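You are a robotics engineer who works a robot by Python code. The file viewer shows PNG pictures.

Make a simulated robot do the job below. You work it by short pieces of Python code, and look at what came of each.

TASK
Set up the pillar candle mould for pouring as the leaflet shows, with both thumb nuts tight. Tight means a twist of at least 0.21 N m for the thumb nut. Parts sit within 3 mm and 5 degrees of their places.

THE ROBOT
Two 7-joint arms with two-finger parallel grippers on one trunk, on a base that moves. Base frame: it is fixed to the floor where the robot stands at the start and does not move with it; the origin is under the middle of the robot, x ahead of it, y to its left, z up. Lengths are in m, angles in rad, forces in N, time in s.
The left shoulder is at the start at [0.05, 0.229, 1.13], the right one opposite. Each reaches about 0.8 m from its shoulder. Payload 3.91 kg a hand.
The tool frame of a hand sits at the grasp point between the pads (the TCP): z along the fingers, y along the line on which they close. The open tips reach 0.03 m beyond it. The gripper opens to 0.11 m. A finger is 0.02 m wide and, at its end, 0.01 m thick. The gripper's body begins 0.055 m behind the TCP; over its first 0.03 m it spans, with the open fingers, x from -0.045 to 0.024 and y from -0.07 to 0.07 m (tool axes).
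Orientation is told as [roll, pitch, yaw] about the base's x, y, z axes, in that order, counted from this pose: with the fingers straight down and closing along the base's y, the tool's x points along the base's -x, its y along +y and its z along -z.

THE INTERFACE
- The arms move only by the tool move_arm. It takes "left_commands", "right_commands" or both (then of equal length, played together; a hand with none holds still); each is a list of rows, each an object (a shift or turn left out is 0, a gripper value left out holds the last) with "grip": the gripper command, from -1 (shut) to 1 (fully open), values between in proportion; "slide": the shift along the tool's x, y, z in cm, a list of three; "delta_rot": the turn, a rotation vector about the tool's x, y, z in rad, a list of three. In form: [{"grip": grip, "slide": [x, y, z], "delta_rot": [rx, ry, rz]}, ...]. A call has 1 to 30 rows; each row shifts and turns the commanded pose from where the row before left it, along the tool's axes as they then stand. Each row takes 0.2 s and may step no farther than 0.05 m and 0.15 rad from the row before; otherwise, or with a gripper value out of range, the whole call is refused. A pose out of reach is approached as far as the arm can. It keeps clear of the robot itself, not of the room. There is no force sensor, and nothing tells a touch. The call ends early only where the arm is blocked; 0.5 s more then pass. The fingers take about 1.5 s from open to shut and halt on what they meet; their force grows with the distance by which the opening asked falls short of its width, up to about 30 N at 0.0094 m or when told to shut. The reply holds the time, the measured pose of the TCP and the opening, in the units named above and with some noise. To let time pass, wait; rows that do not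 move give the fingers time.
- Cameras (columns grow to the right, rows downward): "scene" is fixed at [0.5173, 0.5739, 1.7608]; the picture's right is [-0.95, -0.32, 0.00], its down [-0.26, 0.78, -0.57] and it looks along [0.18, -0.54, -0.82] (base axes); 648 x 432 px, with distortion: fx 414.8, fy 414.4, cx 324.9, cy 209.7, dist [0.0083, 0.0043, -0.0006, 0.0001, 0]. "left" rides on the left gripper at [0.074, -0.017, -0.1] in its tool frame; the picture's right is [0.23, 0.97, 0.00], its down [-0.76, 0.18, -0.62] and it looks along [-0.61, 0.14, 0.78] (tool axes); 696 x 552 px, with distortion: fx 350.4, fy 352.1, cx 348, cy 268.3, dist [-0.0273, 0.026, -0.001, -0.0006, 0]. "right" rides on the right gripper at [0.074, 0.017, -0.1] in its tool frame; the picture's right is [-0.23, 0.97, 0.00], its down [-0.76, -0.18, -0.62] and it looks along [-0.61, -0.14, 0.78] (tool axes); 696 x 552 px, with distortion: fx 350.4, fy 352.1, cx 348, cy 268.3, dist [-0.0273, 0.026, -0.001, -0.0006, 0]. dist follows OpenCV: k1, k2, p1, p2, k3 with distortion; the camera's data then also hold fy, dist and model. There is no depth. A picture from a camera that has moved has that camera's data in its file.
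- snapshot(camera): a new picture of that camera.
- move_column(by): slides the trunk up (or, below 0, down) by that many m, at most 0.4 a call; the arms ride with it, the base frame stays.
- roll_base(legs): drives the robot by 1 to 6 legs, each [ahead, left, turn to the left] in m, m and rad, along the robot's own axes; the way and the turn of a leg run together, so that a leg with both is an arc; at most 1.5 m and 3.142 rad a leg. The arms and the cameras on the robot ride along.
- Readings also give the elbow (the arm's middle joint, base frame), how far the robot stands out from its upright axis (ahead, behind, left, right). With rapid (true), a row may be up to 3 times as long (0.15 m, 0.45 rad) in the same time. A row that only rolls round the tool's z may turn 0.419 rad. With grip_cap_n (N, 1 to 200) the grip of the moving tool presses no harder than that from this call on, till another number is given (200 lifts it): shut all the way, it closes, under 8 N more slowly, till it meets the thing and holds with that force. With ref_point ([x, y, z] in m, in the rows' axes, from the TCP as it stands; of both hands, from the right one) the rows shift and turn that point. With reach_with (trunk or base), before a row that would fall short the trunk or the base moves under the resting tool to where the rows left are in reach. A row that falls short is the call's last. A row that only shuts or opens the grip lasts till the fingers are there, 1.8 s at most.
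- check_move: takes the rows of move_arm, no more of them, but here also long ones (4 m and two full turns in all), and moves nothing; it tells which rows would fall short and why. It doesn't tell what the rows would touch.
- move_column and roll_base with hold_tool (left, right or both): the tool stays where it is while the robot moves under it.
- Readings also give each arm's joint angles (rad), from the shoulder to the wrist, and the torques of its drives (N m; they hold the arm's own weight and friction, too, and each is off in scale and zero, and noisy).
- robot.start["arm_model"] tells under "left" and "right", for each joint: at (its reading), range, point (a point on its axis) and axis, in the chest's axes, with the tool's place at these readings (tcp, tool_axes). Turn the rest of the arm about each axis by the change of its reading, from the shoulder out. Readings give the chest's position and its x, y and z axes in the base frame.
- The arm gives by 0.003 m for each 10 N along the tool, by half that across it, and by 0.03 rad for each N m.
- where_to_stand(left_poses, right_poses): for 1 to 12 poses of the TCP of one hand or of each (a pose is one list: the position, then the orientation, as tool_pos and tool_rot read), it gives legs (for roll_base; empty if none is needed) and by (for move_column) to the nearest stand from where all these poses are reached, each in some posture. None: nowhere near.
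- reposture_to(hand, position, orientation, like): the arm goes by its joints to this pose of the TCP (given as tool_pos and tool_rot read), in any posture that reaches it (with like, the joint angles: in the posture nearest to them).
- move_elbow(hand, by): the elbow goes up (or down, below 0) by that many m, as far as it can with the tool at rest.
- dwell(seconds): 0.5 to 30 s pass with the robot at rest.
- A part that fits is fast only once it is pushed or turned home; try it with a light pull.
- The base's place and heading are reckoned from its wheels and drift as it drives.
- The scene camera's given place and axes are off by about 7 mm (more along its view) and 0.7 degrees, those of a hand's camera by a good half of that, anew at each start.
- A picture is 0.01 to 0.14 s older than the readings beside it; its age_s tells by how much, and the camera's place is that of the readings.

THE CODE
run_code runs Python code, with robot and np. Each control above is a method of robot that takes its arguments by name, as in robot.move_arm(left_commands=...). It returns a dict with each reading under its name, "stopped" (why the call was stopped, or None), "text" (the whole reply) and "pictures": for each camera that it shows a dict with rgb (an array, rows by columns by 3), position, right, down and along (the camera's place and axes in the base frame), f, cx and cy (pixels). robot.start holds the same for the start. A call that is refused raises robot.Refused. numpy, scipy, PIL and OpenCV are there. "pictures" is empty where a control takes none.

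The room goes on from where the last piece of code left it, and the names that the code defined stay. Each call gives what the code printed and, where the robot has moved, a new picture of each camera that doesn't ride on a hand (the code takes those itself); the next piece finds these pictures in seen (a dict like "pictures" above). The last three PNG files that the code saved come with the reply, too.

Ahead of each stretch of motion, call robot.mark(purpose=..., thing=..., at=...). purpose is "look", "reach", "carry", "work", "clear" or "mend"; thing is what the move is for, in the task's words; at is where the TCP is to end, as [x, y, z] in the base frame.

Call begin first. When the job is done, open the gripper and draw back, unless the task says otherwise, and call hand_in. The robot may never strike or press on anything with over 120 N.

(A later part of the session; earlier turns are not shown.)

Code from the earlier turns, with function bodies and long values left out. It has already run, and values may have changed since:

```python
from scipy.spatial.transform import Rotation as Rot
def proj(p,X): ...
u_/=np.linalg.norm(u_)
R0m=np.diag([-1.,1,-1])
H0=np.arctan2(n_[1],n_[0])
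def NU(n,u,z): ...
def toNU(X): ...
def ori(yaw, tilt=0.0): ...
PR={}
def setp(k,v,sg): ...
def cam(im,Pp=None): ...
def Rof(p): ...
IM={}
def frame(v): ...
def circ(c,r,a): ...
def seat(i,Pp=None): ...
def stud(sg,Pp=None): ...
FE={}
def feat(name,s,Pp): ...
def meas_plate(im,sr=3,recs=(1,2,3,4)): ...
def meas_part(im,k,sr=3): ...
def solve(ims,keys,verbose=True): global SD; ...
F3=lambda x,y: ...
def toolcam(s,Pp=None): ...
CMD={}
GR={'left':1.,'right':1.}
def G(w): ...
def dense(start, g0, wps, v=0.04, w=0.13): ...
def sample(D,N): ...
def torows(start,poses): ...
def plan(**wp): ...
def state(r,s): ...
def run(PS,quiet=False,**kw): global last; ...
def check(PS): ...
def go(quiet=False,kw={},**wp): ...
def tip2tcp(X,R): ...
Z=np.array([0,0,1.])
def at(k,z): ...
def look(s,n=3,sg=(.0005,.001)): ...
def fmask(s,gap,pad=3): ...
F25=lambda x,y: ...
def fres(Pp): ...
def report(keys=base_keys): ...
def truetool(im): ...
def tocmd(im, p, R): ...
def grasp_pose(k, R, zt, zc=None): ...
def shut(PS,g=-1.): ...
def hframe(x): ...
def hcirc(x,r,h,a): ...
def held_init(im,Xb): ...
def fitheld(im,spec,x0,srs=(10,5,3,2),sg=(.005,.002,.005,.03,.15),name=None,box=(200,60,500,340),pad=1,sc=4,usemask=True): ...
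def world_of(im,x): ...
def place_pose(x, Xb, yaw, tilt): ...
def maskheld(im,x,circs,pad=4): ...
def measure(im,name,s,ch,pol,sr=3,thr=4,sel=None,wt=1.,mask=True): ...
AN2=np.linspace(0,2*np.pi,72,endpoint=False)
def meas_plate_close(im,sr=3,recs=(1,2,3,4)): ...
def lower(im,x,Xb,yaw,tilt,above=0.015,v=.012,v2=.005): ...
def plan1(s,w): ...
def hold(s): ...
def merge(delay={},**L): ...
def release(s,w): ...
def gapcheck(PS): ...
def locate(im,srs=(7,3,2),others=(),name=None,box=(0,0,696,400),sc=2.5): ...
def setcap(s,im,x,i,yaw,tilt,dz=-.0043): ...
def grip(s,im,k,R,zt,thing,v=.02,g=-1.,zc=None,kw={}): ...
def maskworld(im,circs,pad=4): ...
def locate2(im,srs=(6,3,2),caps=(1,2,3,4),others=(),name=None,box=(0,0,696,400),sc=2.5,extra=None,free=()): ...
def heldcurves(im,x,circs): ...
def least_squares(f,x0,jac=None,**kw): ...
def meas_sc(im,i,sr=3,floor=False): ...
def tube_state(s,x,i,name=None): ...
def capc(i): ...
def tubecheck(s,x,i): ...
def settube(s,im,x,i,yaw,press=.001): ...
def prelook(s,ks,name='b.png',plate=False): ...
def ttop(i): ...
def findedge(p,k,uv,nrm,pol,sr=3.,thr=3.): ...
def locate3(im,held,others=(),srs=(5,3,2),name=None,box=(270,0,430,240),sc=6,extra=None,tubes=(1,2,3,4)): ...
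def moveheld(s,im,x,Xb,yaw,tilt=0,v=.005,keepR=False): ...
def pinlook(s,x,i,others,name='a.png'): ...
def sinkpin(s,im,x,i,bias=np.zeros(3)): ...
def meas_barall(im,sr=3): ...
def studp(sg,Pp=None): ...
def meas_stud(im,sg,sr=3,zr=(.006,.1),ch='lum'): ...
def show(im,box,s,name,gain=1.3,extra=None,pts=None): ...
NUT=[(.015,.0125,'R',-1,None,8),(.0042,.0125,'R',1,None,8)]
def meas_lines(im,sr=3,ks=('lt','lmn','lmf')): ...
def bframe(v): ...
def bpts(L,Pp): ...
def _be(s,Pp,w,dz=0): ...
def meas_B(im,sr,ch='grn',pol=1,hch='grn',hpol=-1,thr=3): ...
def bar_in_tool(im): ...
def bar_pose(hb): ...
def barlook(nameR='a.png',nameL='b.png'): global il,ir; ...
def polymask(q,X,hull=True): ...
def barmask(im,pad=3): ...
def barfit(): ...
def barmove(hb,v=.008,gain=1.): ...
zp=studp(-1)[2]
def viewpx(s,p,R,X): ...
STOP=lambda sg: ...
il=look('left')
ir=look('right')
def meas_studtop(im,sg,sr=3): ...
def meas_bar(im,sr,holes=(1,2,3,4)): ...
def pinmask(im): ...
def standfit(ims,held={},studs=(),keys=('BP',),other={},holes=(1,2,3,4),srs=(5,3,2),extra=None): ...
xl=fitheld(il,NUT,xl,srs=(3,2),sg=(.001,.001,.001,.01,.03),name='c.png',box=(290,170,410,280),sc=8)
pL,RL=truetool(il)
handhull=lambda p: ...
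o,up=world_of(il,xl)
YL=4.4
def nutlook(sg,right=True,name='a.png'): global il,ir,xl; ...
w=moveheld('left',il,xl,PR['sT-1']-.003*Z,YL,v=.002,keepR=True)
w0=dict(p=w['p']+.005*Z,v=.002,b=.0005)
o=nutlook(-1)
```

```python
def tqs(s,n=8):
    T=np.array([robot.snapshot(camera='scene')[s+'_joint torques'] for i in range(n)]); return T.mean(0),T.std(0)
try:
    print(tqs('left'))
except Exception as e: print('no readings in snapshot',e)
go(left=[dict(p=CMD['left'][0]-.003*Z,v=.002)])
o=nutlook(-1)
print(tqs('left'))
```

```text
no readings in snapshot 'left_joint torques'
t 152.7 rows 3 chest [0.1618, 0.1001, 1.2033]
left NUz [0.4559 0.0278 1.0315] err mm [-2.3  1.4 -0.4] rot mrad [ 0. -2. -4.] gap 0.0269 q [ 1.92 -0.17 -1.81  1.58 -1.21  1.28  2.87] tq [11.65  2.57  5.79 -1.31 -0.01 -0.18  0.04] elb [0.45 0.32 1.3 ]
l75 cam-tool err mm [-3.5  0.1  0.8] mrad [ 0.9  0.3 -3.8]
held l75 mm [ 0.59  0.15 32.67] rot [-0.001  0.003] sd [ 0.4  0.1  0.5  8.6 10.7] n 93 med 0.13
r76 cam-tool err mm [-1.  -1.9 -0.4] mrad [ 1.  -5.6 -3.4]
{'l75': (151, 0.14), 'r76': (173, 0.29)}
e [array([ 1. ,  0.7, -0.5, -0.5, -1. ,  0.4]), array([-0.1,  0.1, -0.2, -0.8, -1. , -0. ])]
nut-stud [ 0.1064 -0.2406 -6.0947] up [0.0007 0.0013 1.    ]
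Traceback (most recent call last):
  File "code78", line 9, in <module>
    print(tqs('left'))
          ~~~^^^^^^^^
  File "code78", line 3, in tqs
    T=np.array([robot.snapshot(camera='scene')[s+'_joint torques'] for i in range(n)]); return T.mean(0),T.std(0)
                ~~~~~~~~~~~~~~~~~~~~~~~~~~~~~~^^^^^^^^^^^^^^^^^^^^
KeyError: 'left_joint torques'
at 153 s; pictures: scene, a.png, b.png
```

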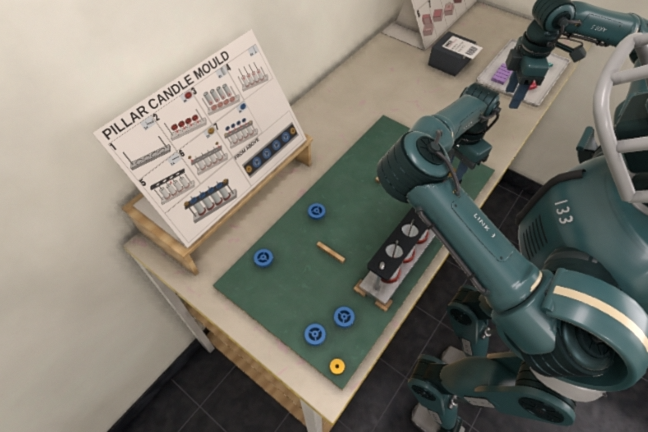

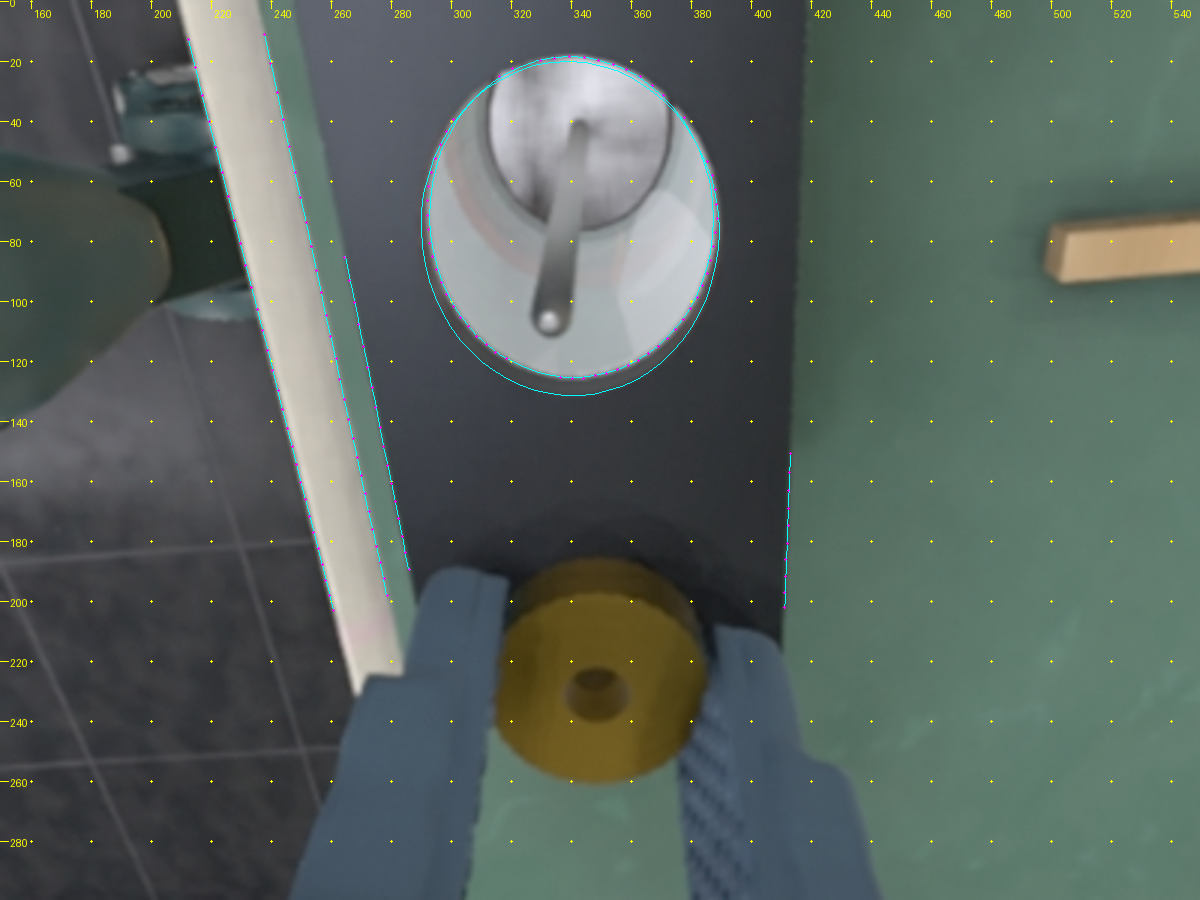

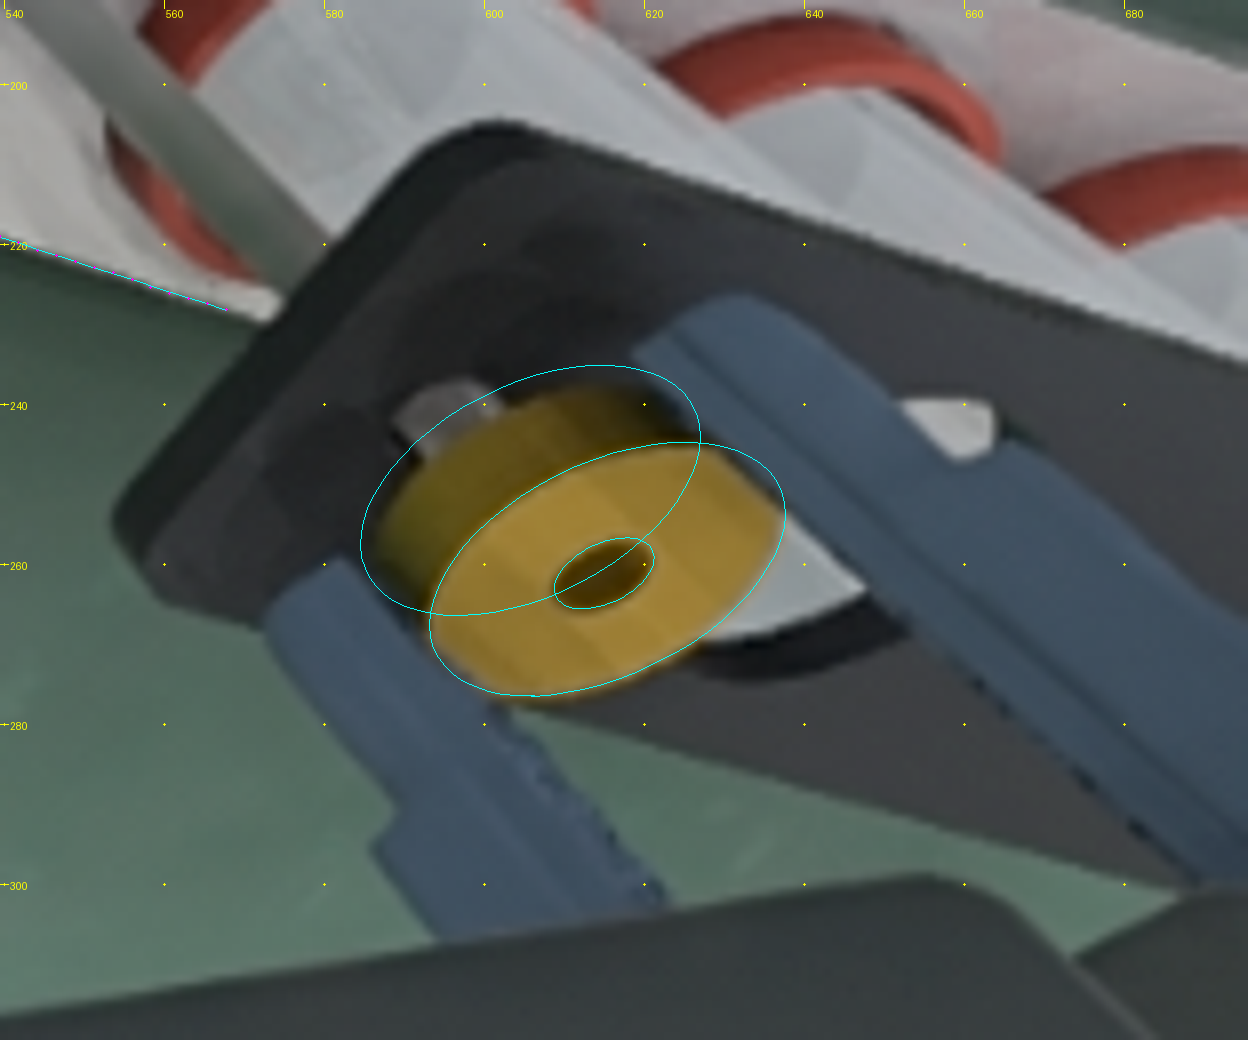

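```python
go(left=[dict(p=CMD['left'][0]-.005*Z,v=.002)])
o=nutlook(-1)
```

```text
t 153.9 rows 5 chest [0.1617, 0.1, 1.2033]
left NUz [0.4554 0.0263 1.027 ] err mm [-2.8 -0.2  0.1] rot mrad [-2. -0. -5.] gap 0.0269 q [ 1.91 -0.17 -1.82  1.58 -1.22  1.27  2.87] tq [11.81  4.    5.03 -2.09 -0.18  0.1  -0.06] elb [0.45 0.32 1.3 ]
l77 cam-tool err mm [-2.6  1.2  0.9] mrad [ 0.7  0.2 -1.9]
held l77 mm [ 0.53  0.1  32.74] rot [-0.001  0.003] sd [ 0.4  0.1  0.4  8.5 10.6] n 88 med 0.07
r78 cam-tool err mm [-1.2 -1.9 -0.2] mrad [ 1.1 -5.7 -3.4]
{'l77': (150, 0.17), 'r78': (172, 0.28)}
e [array([-0.7, -0.4, -0.7, -1.5, -1.4, -0.3]), array([-0.1,  0. , -0.3, -1. , -1. , -0. ])]
nut-stud [ -0.2712  -0.7749 -11.2888] up [0.0001 0.0032 1.    ]
at 154 s; pictures: scene, a.png, b.png
```

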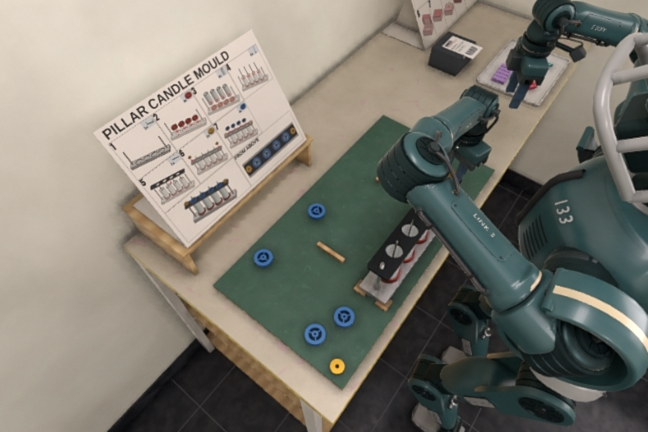

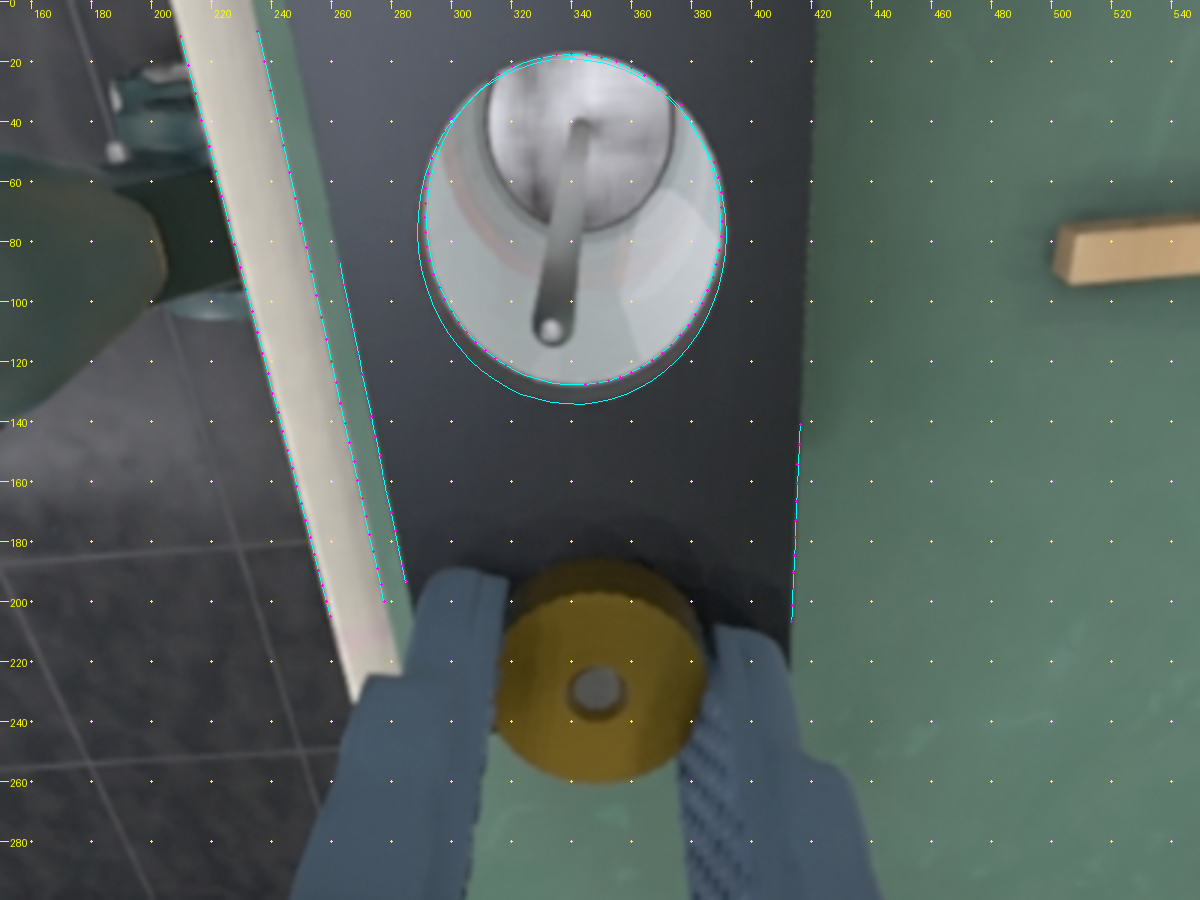

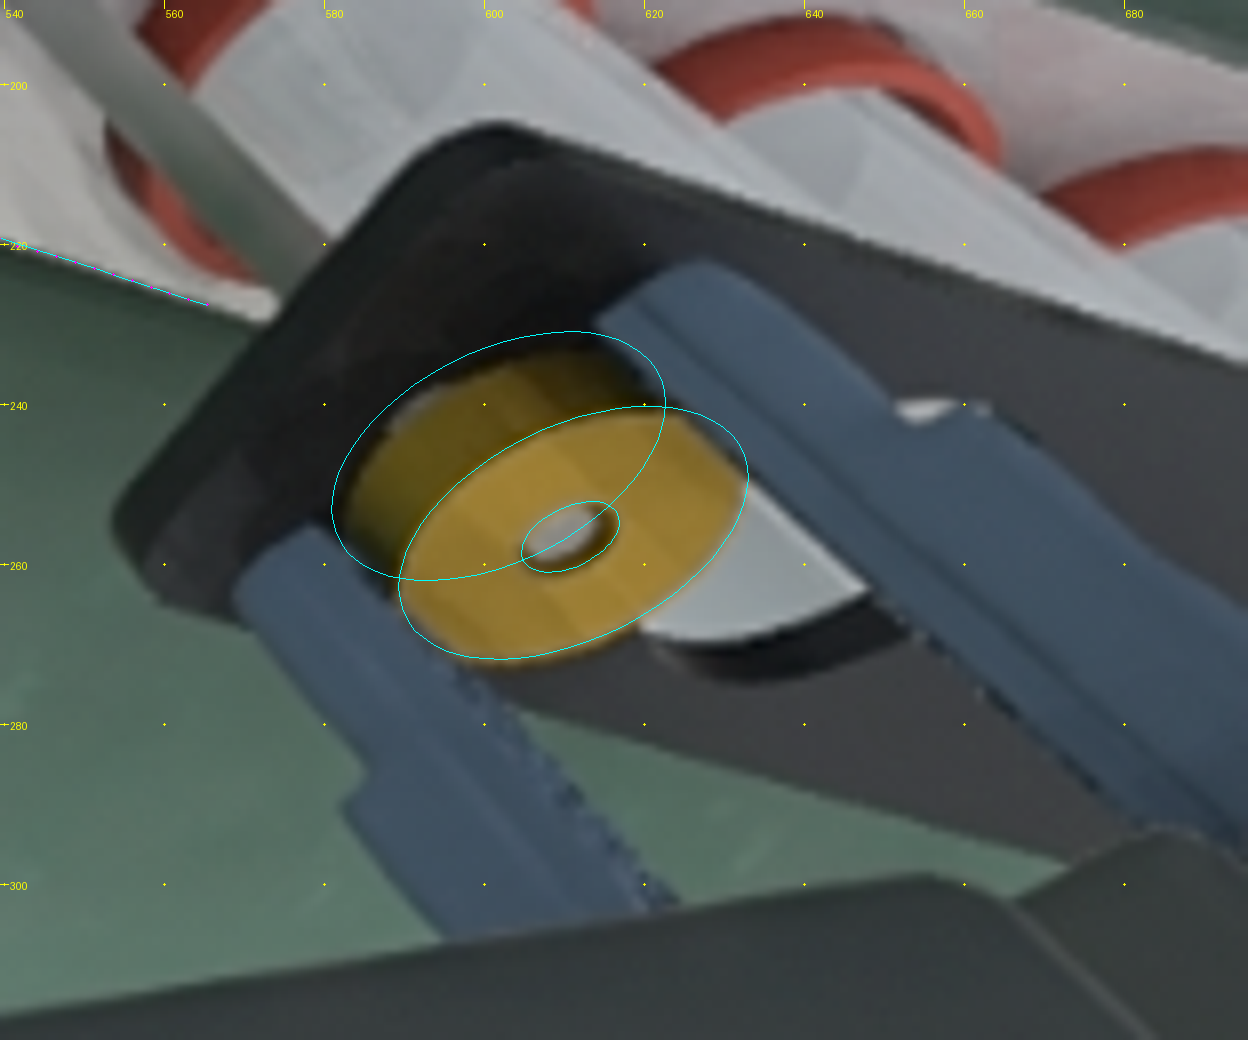

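```python
go(left=[dict(p=CMD['left'][0]-.004*Z+.0003*u_,v=.002)])
o=nutlook(-1)
```

```text
t 155.0 rows 5 chest [0.1608, 0.1002, 1.2016]
left NUz [0.4554 0.0263 1.027 ] err mm [-2.8 -0.5  4.1] rot mrad [-3. -2. -5.] gap 0.0269 q [ 1.91 -0.17 -1.82  1.58 -1.22  1.27  2.87] tq [ 9.78  2.32  2.82 -1.44 -0.3   0.12 -0.03] elb [0.45 0.32 1.3 ]
l79 cam-tool err mm [-2.6  1.   4.8] mrad [ 0.3 -0.2 -1.5]
held l79 mm [ 0.46  0.13 32.85] rot [-0.002  0.001] sd [ 0.4  0.1  0.4  8.5 10.6] n 92 med 0.11
r80 cam-tool err mm [-1.9 -0.7  1. ] mrad [ 2.2 -8.1 -3. ]
{'l79': (150, 0.18), 'r80': (173, 0.31)}
e [array([-0.7, -0.4, -0.7, -1.5, -1.4, -0.3]), array([-0.1,  0. , -1.1, -1.1,  0.1, -0.1])]
nut-stud [ -0.2589  -0.8635 -11.4281] up [-0.0005  0.0052  1.    ]
at 155 s; pictures: scene, a.png, b.png
```

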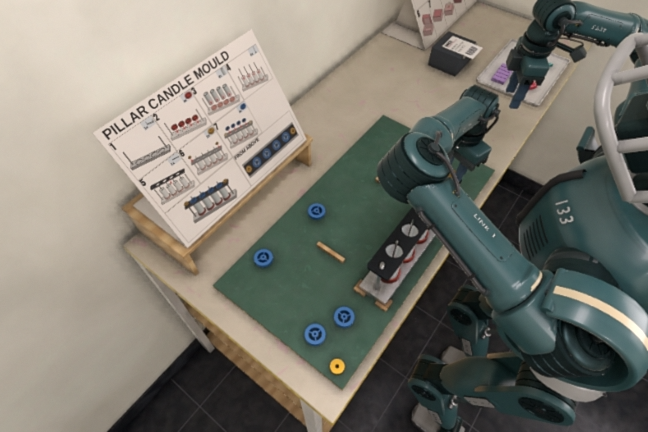

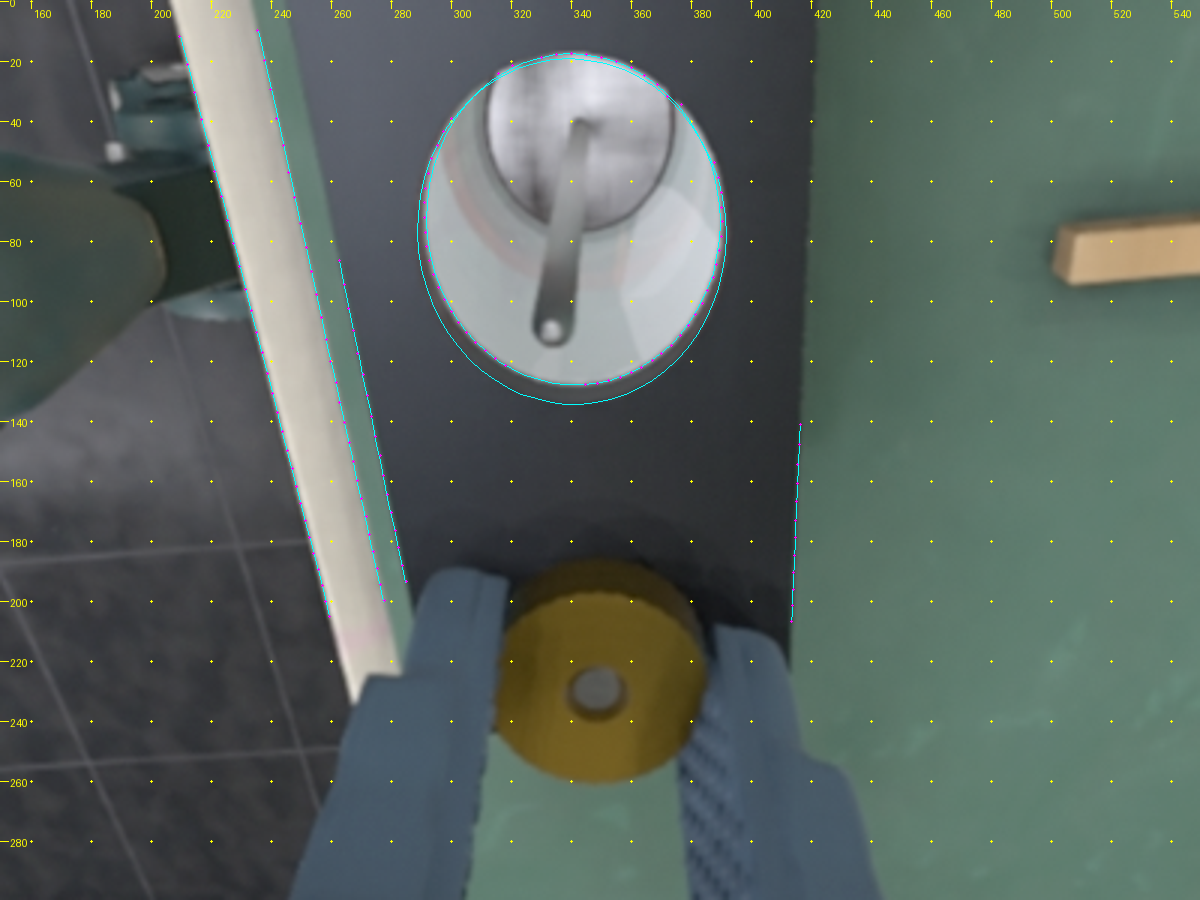

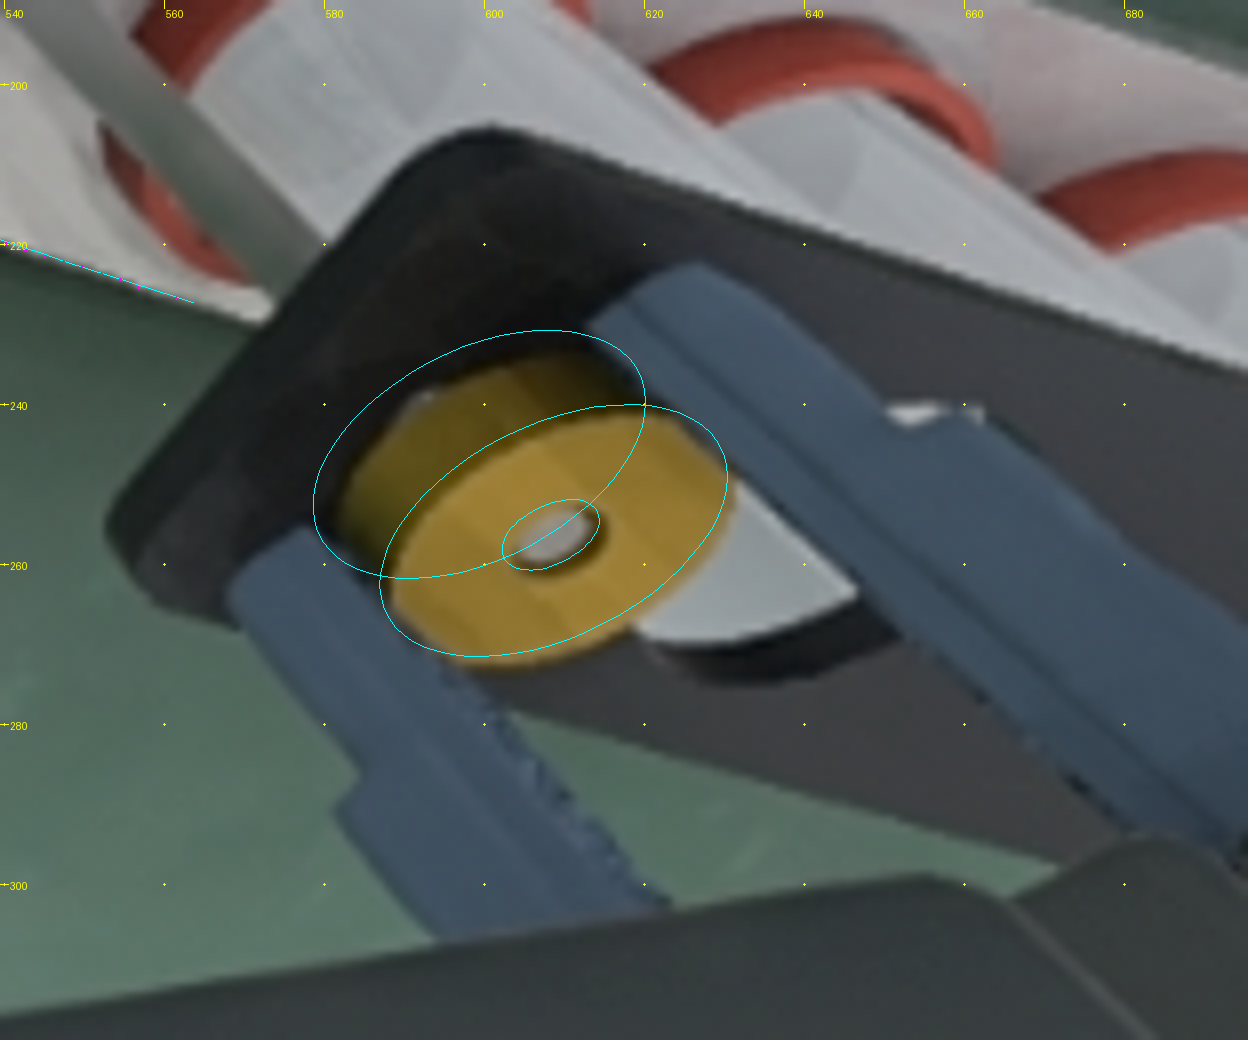

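```python
def spinposes(s,dyaw,dp=np.zeros(3),w=.38,g=None,start=None,slow_end=True):
    p0,R0=CMD[s] if start is None else start[:2]; g=GR[s] if g is None else g
    T=abs(dyaw)/w; N=max(1,int(np.ceil(T+min(1.5,T)))); ra=min(1.5,N/2.)
    fine=np.linspace(0,N,N*50+1); mid=(fine[1:]+fine[:-1])/2
    S=np.r_[0,np.cumsum(np.minimum(1,np.minimum(mid,N-mid)/ra))]; S/=S[-1]
    return [(p0+dp*t,R0@Rot.from_rotvec([0,0,-dyaw*t]).as_matrix(),g) for t in np.interp(np.arange(1,N+1),fine,S)]
robot.mark(purpose='work',thing='thumb nut',at=[float(x) for x in CMD['left'][0]])
P=spinposes('left',-2.8,dp=.0005*Z+.0003*u_)
print(len(P),torows(CMD['left'],P)[3])
try:
    run({'left':P})
except robot.Refused as e:
    print('refused',e)
else:
    o=nutlook(-1)
```

```text
9 {'grip': -1.0, 'slide': [0.0016086300067317645, -0.003625456965124502, -0.0066867642204518985], 'delta_rot': [5.534858441247207e-19, -5.460265215599304e-19, 0.3733333333333334]}
t 157.2 rows 9 chest [0.1612, 0.1003, 1.2015]
left NUz [0.4564 0.0289 1.0259] err mm [-1.8  1.9  2.5] rot mrad [8. 1. 2.] gap 0.0272 q [ 1.73 -0.14 -1.66  1.58 -1.41  1.46  0.13] tq [10.22  0.82  5.17  0.17 -0.31 -1.01 -0.06] elb [0.46 0.33 1.25]
l81 cam-tool err mm [-1.3  1.3  3.2] mrad [ 7.3 -1.8  3.5]
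held l81 mm [ 0.45  0.1  32.66] rot [ 0.001 -0.008] sd [0.3 0.1 0.4 7.4 9.2] n 142 med 0.15
r82 cam-tool err mm [-1.6 -0.5  1. ] mrad [ 1.9 -7.6 -3.1]
{'l81': (142, 0.15), 'r82': (172, 0.28)}
e [array([-1.1,  0.4, -0.1,  0.1,  0.2,  0.8]), array([-0.1,  0. , -1.1, -1.1,  0.1,  0.1])]
nut-stud [ -0.1932  -0.1416 -11.819 ] up [ 0.0013 -0.0105  0.9999]
at 157 s; pictures: scene, a.png, b.png
```

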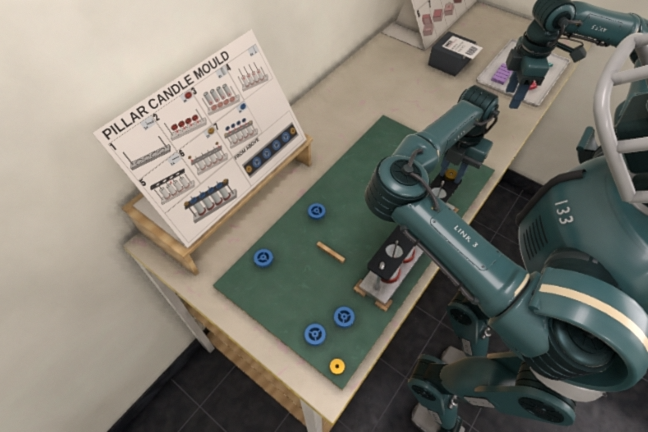

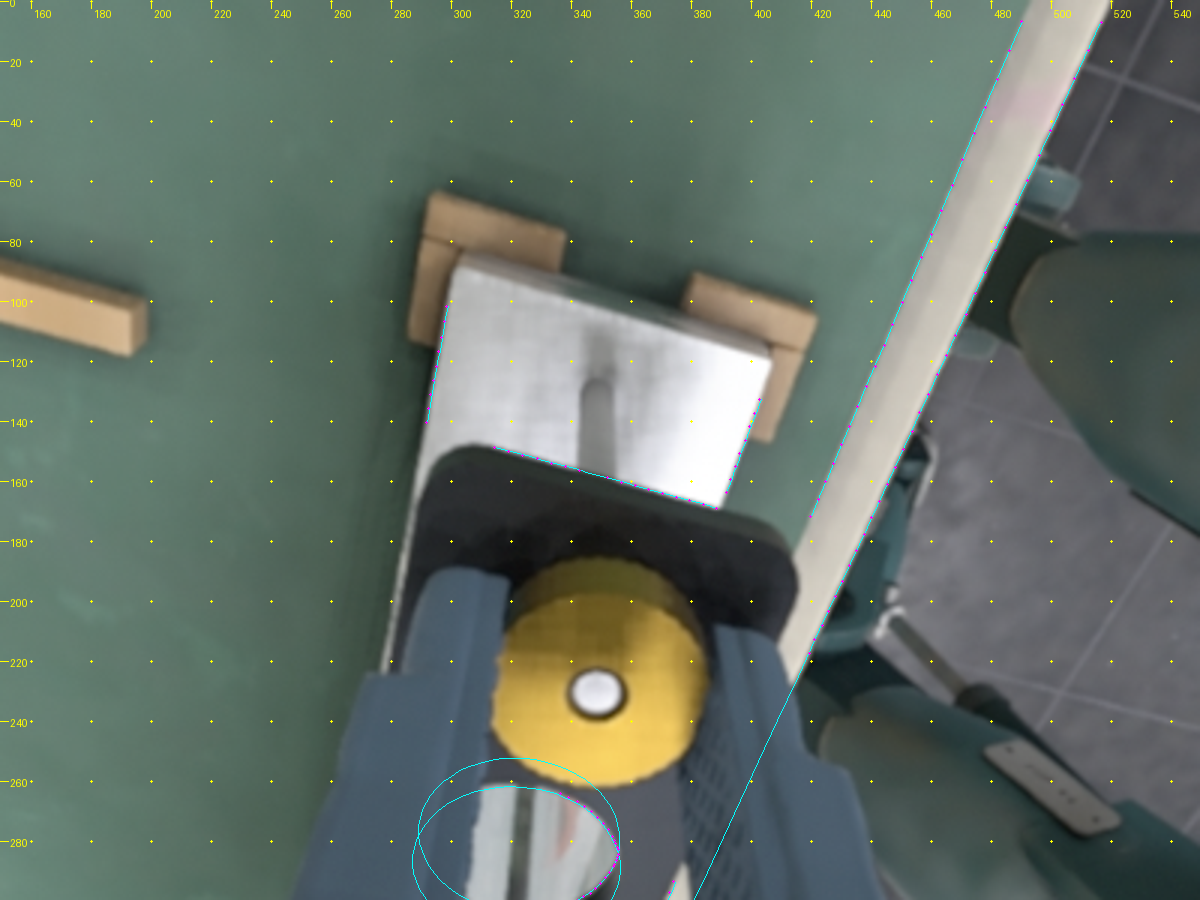

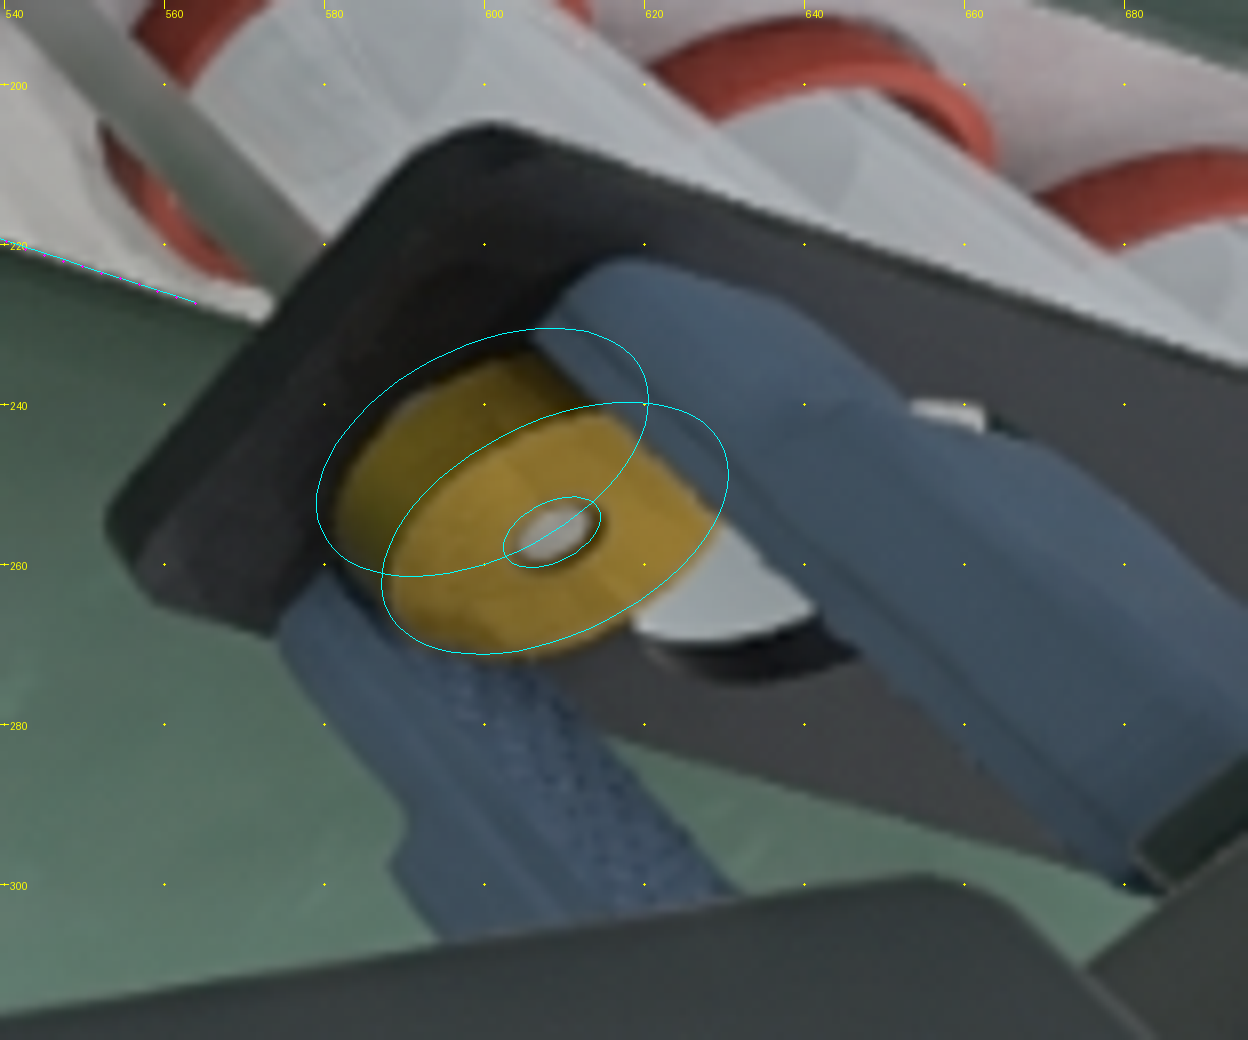

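```python
def nuttop(im,sg,x0=None):
    # nut's top relative to the stud's tip, from one picture (both on the stud's axis)
    pass
run({'left':spinposes('left',-2.95,dp=.0005*u_*0)})
o=nutlook(-1)
```

```text
t 159.6 rows 10 chest [0.1612, 0.1001, 1.2015]
left NUz [0.4559 0.0264 1.0254] err mm [-2.3 -0.6  2. ] rot mrad [ 2. -3.  2.] gap 0.0272 q [ 1.64 -0.14 -1.59  1.58 -1.5   1.54 -2.82] tq [10.84  1.36  5.12 -0.04 -0.11 -0.02 -0.04] elb [0.47 0.33 1.22]
l83 cam-tool err mm [-1.6  0.2  2.8] mrad [-0.8 -2.6  1.8]
held l83 mm [ 0.44  0.09 32.56] rot [-0.001 -0.004] sd [0.3 0.1 0.4 7.7 8.5] n 123 med 0.12
r84 cam-tool err mm [-1.5 -0.7  0.9] mrad [ 2.2 -7.6 -3.1]
{'l83': (225, 0.27), 'r84': (171, 0.31)}
e [array([-1.3,  0.1, -0.7, -1.3, -1.4,  1.7]), array([-0.1,  0. , -1.1, -1.2,  0.1, -0.1])]
nut-stud [ -0.0862  -0.9335 -12.6042] up [-0.0029  0.01    0.9999]
at 160 s; pictures: scene, a.png, b.png
```

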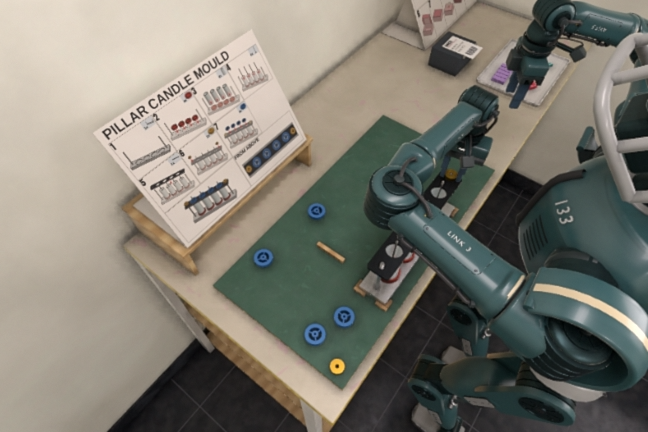

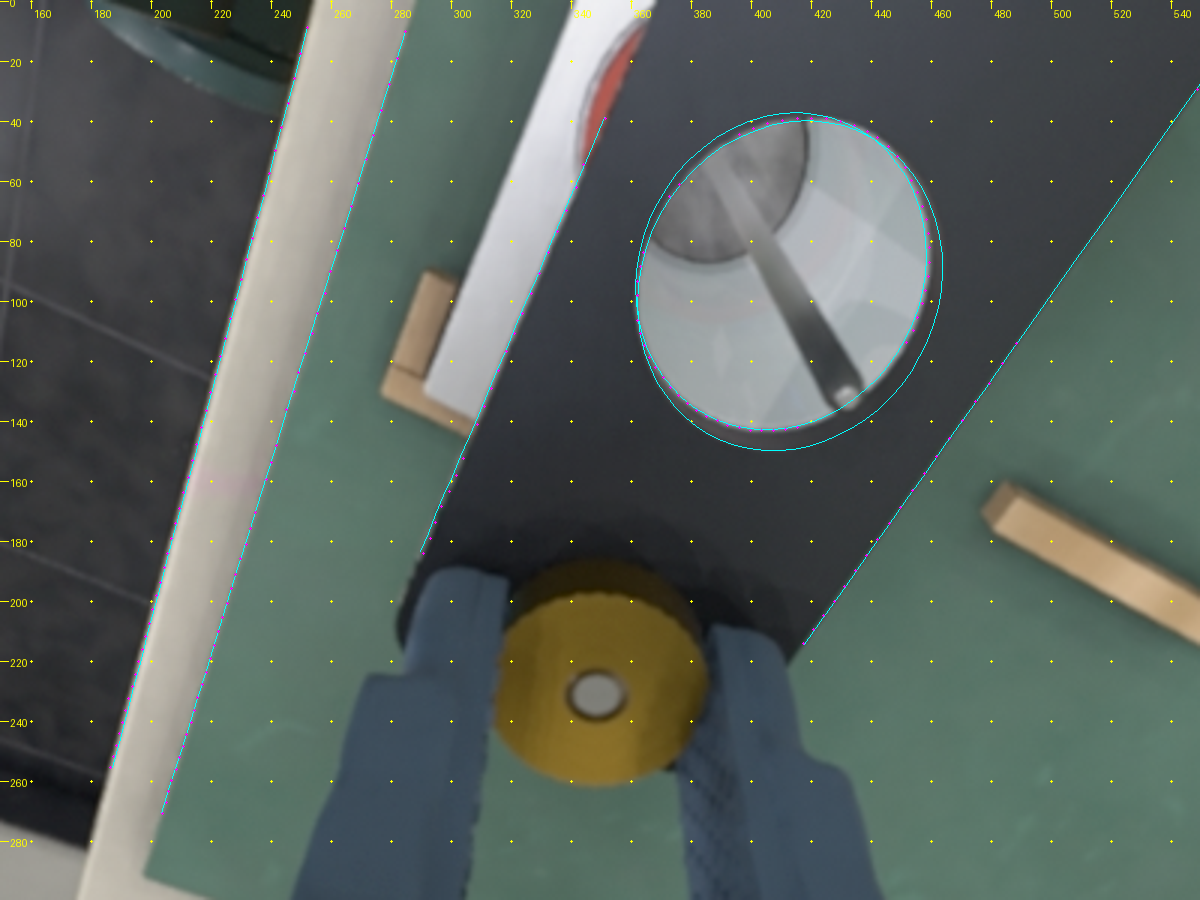

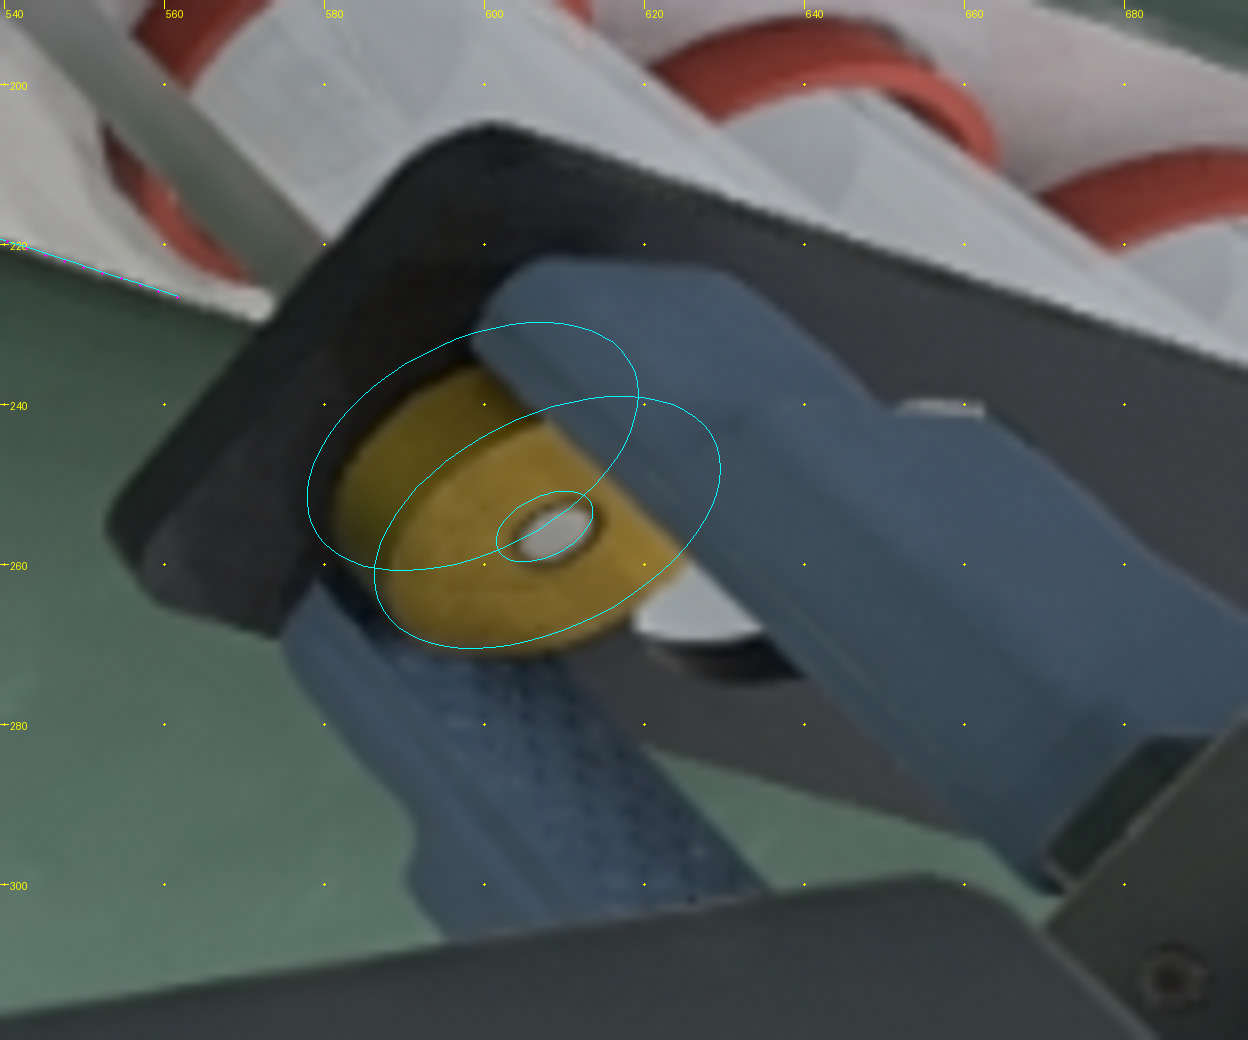

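```python
def yawof(R): 
    M=Rot.from_euler('z',-H0).as_matrix()@R@R0m.T; return np.arctan2(M[1,0],M[0,0])
def rz(R,dyaw): return R@Rot.from_rotvec([0,0,-dyaw]).as_matrix()
def plan1w(s,w,wr=.25,start=None,g0=None):
    d=dense(CMD[s] if start is None else start,GR[s] if g0 is None else g0,w,w=wr); T=d[1][-1]; return sample(d,max(1,int(np.ceil(T+min(2,T)))))
print(yawof(CMD['left'][1]),yawof(CMD['right'][1]))
def protr(im,x):
    # height of the stud's tip over the nut's top, from the picture of the holding hand
    q=toolcam(im['cam']); a=np.linspace(0,2*np.pi,48,endpoint=False); best=[]
    from scipy.ndimage import map_coordinates
    L=im['p']['f32'][...,2]
    hs=np.arange(-.003,.009,.0001)
    for h in hs:
        v=[]
        for r in(.0024,.0036):
            uv=proj(q,hcirc(x,r,.0125+h,a)); v.append(map_coordinates(L,[uv[:,1],uv[:,0]],order=1))
        best.append((v[0]-v[1]).mean())
    return hs[np.argmax(best)]
for i in('l77','l79','l81','l83'): print(i,protr(IM[i],xl))
pl0,Rl0=CMD['left']; y0=yawof(Rl0)
Rn2=rz(Rl0,2.0-y0); pn2=grasp_pose('n2',ori(2.0),.003)
wl=[dict(p=pl0+.058*Z,v=.03,b=.012),dict(p=NU(.45,.24,1.095),R=rz(Rl0,1.6),b=.05),dict(p=NU(.432,.47,1.07),R=rz(Rl0,2.95),g=G(.05),b=.06),dict(p=pn2+.06*Z,R=Rn2,b=.02),dict(p=pn2+.028*Z,v=.02)]
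NB={-1:PR['sT-1']-.0126*Z}
pr1=NB[-1]+.0345*Z
wr=[dict(p=pr1+.055*Z-.02*u_,R=ori(1.0),b=.025),dict(p=pr1+.03*Z,R=ori(1.08),b=.01,v=.02),dict(p=pr1,v=.012)]
Pl=plan1w('left',wl,g0=G(.042)); Pr=plan1('right',wr); print(len(Pl),len(Pr))
PS=merge(delay={'right':6},left=Pl,right=Pr); gapcheck(PS); check(PS)
print(np.round([r['delta_rot'] for r in torows(CMD['left'],Pl)],3)[::3])
```

```text
-1.3449875139648744 0.5499999999999997
l77 -0.0017000000000000023
l79 -0.0017000000000000023
l81 -0.0008000000000000038
l83 -0.00010000000000000503
21 11
hand gap min 0.085 at 2 of 21
21 rows: every row is in reach
[[ 0.     0.     0.   ]
 [-0.     0.    -0.238]
 [-0.    -0.    -0.239]
 [ 0.    -0.    -0.239]
 [ 0.    -0.    -0.223]
 [-0.     0.    -0.193]
 [ 0.     0.    -0.063]]
at 160 s; pictures: scene
```

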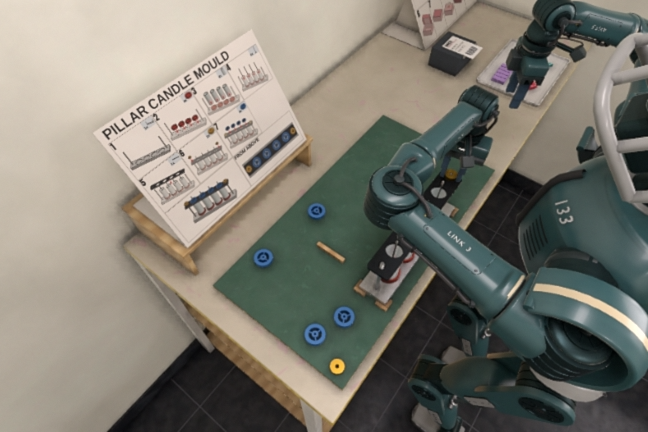

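```python
robot.mark(purpose='clear',thing='thumb nut',at=[float(x) for x in pl0+.058*Z])
release('left',.042)
robot.mark(purpose='reach',thing='thumb nut',at=[float(x) for x in pn2])
run(PS)
il=prelook('left',['n2','b1','b2'],'b.png')
ir=look('right')
xr=fitheld(ir,NUT,held_init(ir,NB[-1]),srs=(6,3,2),sg=(.002,.002,.001,.01,.01),name='a.png',box=(250,140,450,300),sc=6)
```

```text
Traceback (most recent call last):
  File "code84", line 5, in <module>
    run(PS)
    ~~~^^^^
  File "code13", line 58, in run
    r=robot.move_arm(**{s+'_commands':v[k:k+m] for s,v in rows.items()},**kw); last=r; k+=m
Refused: row 4 steps farther than a row can; nothing moved
at 160 s; pictures: scene
```

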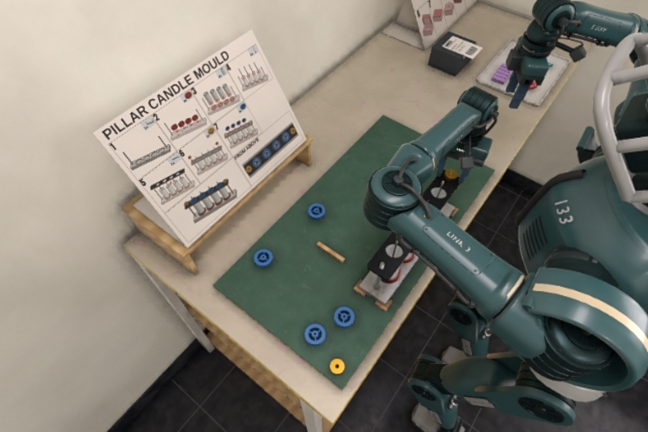

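```python
Rn2=rz(Rl0,1.6-y0)
wl=[dict(p=pl0+.058*Z,R=rz(Rl0,.0),v=.03,b=.012),dict(p=NU(.45,.24,1.095),R=rz(Rl0,1.1),b=.05),dict(p=NU(.432,.47,1.07),R=rz(Rl0,2.3),g=G(.05),b=.06),dict(p=pn2+.06*Z,R=rz(Rl0,2.85),b=.02),dict(p=pn2+.028*Z,R=Rn2,v=.02)]
Pl=plan1w('left',wl,wr=.146); Pr=plan1('right',wr); print(len(Pl),len(Pr))
PS=merge(delay={'right':9},left=Pl,right=Pr); gapcheck(PS); t=check(PS)
assert 'every row' in t
run(PS)
il=prelook('left',['n2','b1','b2'],'b.png')
ir=look('right')
xr=fitheld(ir,NUT,held_init(ir,NB[-1]),srs=(6,3,2),sg=(.002,.002,.001,.01,.01),name='a.png',box=(250,140,450,300),sc=6)
```

```text
25 11
hand gap min 0.086 at 2 of 25
25 rows: every row is in reach
t 165.7 rows 25 chest [0.1608, 0.1001, 1.1984]
left NUz [0.4247 0.5209 0.9237] err mm [-0.8  0.8 -0.2] rot mrad [-4. -3. -0.] gap 0.0502 q [ 1.44  1.51 -1.76  2.19 -1.76  1.32 -0.87] tq [ 5.89  1.3   5.33  1.35  0.04 -0.22 -0.04] elb [0.19 0.69 1.19]
right NUz [0.4556 0.0275 1.029 ] err mm [-0.1 -0.6  1.5] rot mrad [ 1. -0. -2.] gap 0.0471 q [ 1.68  0.77 -1.61  2.26 -1.49  1.54 -2.69] tq [ 8.92 -0.86  6.31 -0.95 -0.03  0.    0.  ] elb [ 0.42 -0.28  1.22]
l85 cam-tool err mm [-1.1  1.  -0.3] mrad [-2.8 -1.3  2.8]
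{'l85': (54, 0.06)}
e [ 0.1 -0.5 -0.1 -0.4 -0.1 -0.1] n2 [0.4256 0.5204 0.    ]
r86 cam-tool err mm [ 0.8 -1.   0.4] mrad [ 3.6 -2.  -0.4]
held r86 mm [-0.68 -0.48 34.71] rot [-0.001  0.005] sd [0.2 0.1 0.3 6.5 6.3] n 180 med 0.2
at 166 s; pictures: scene, b.png, a.png
```

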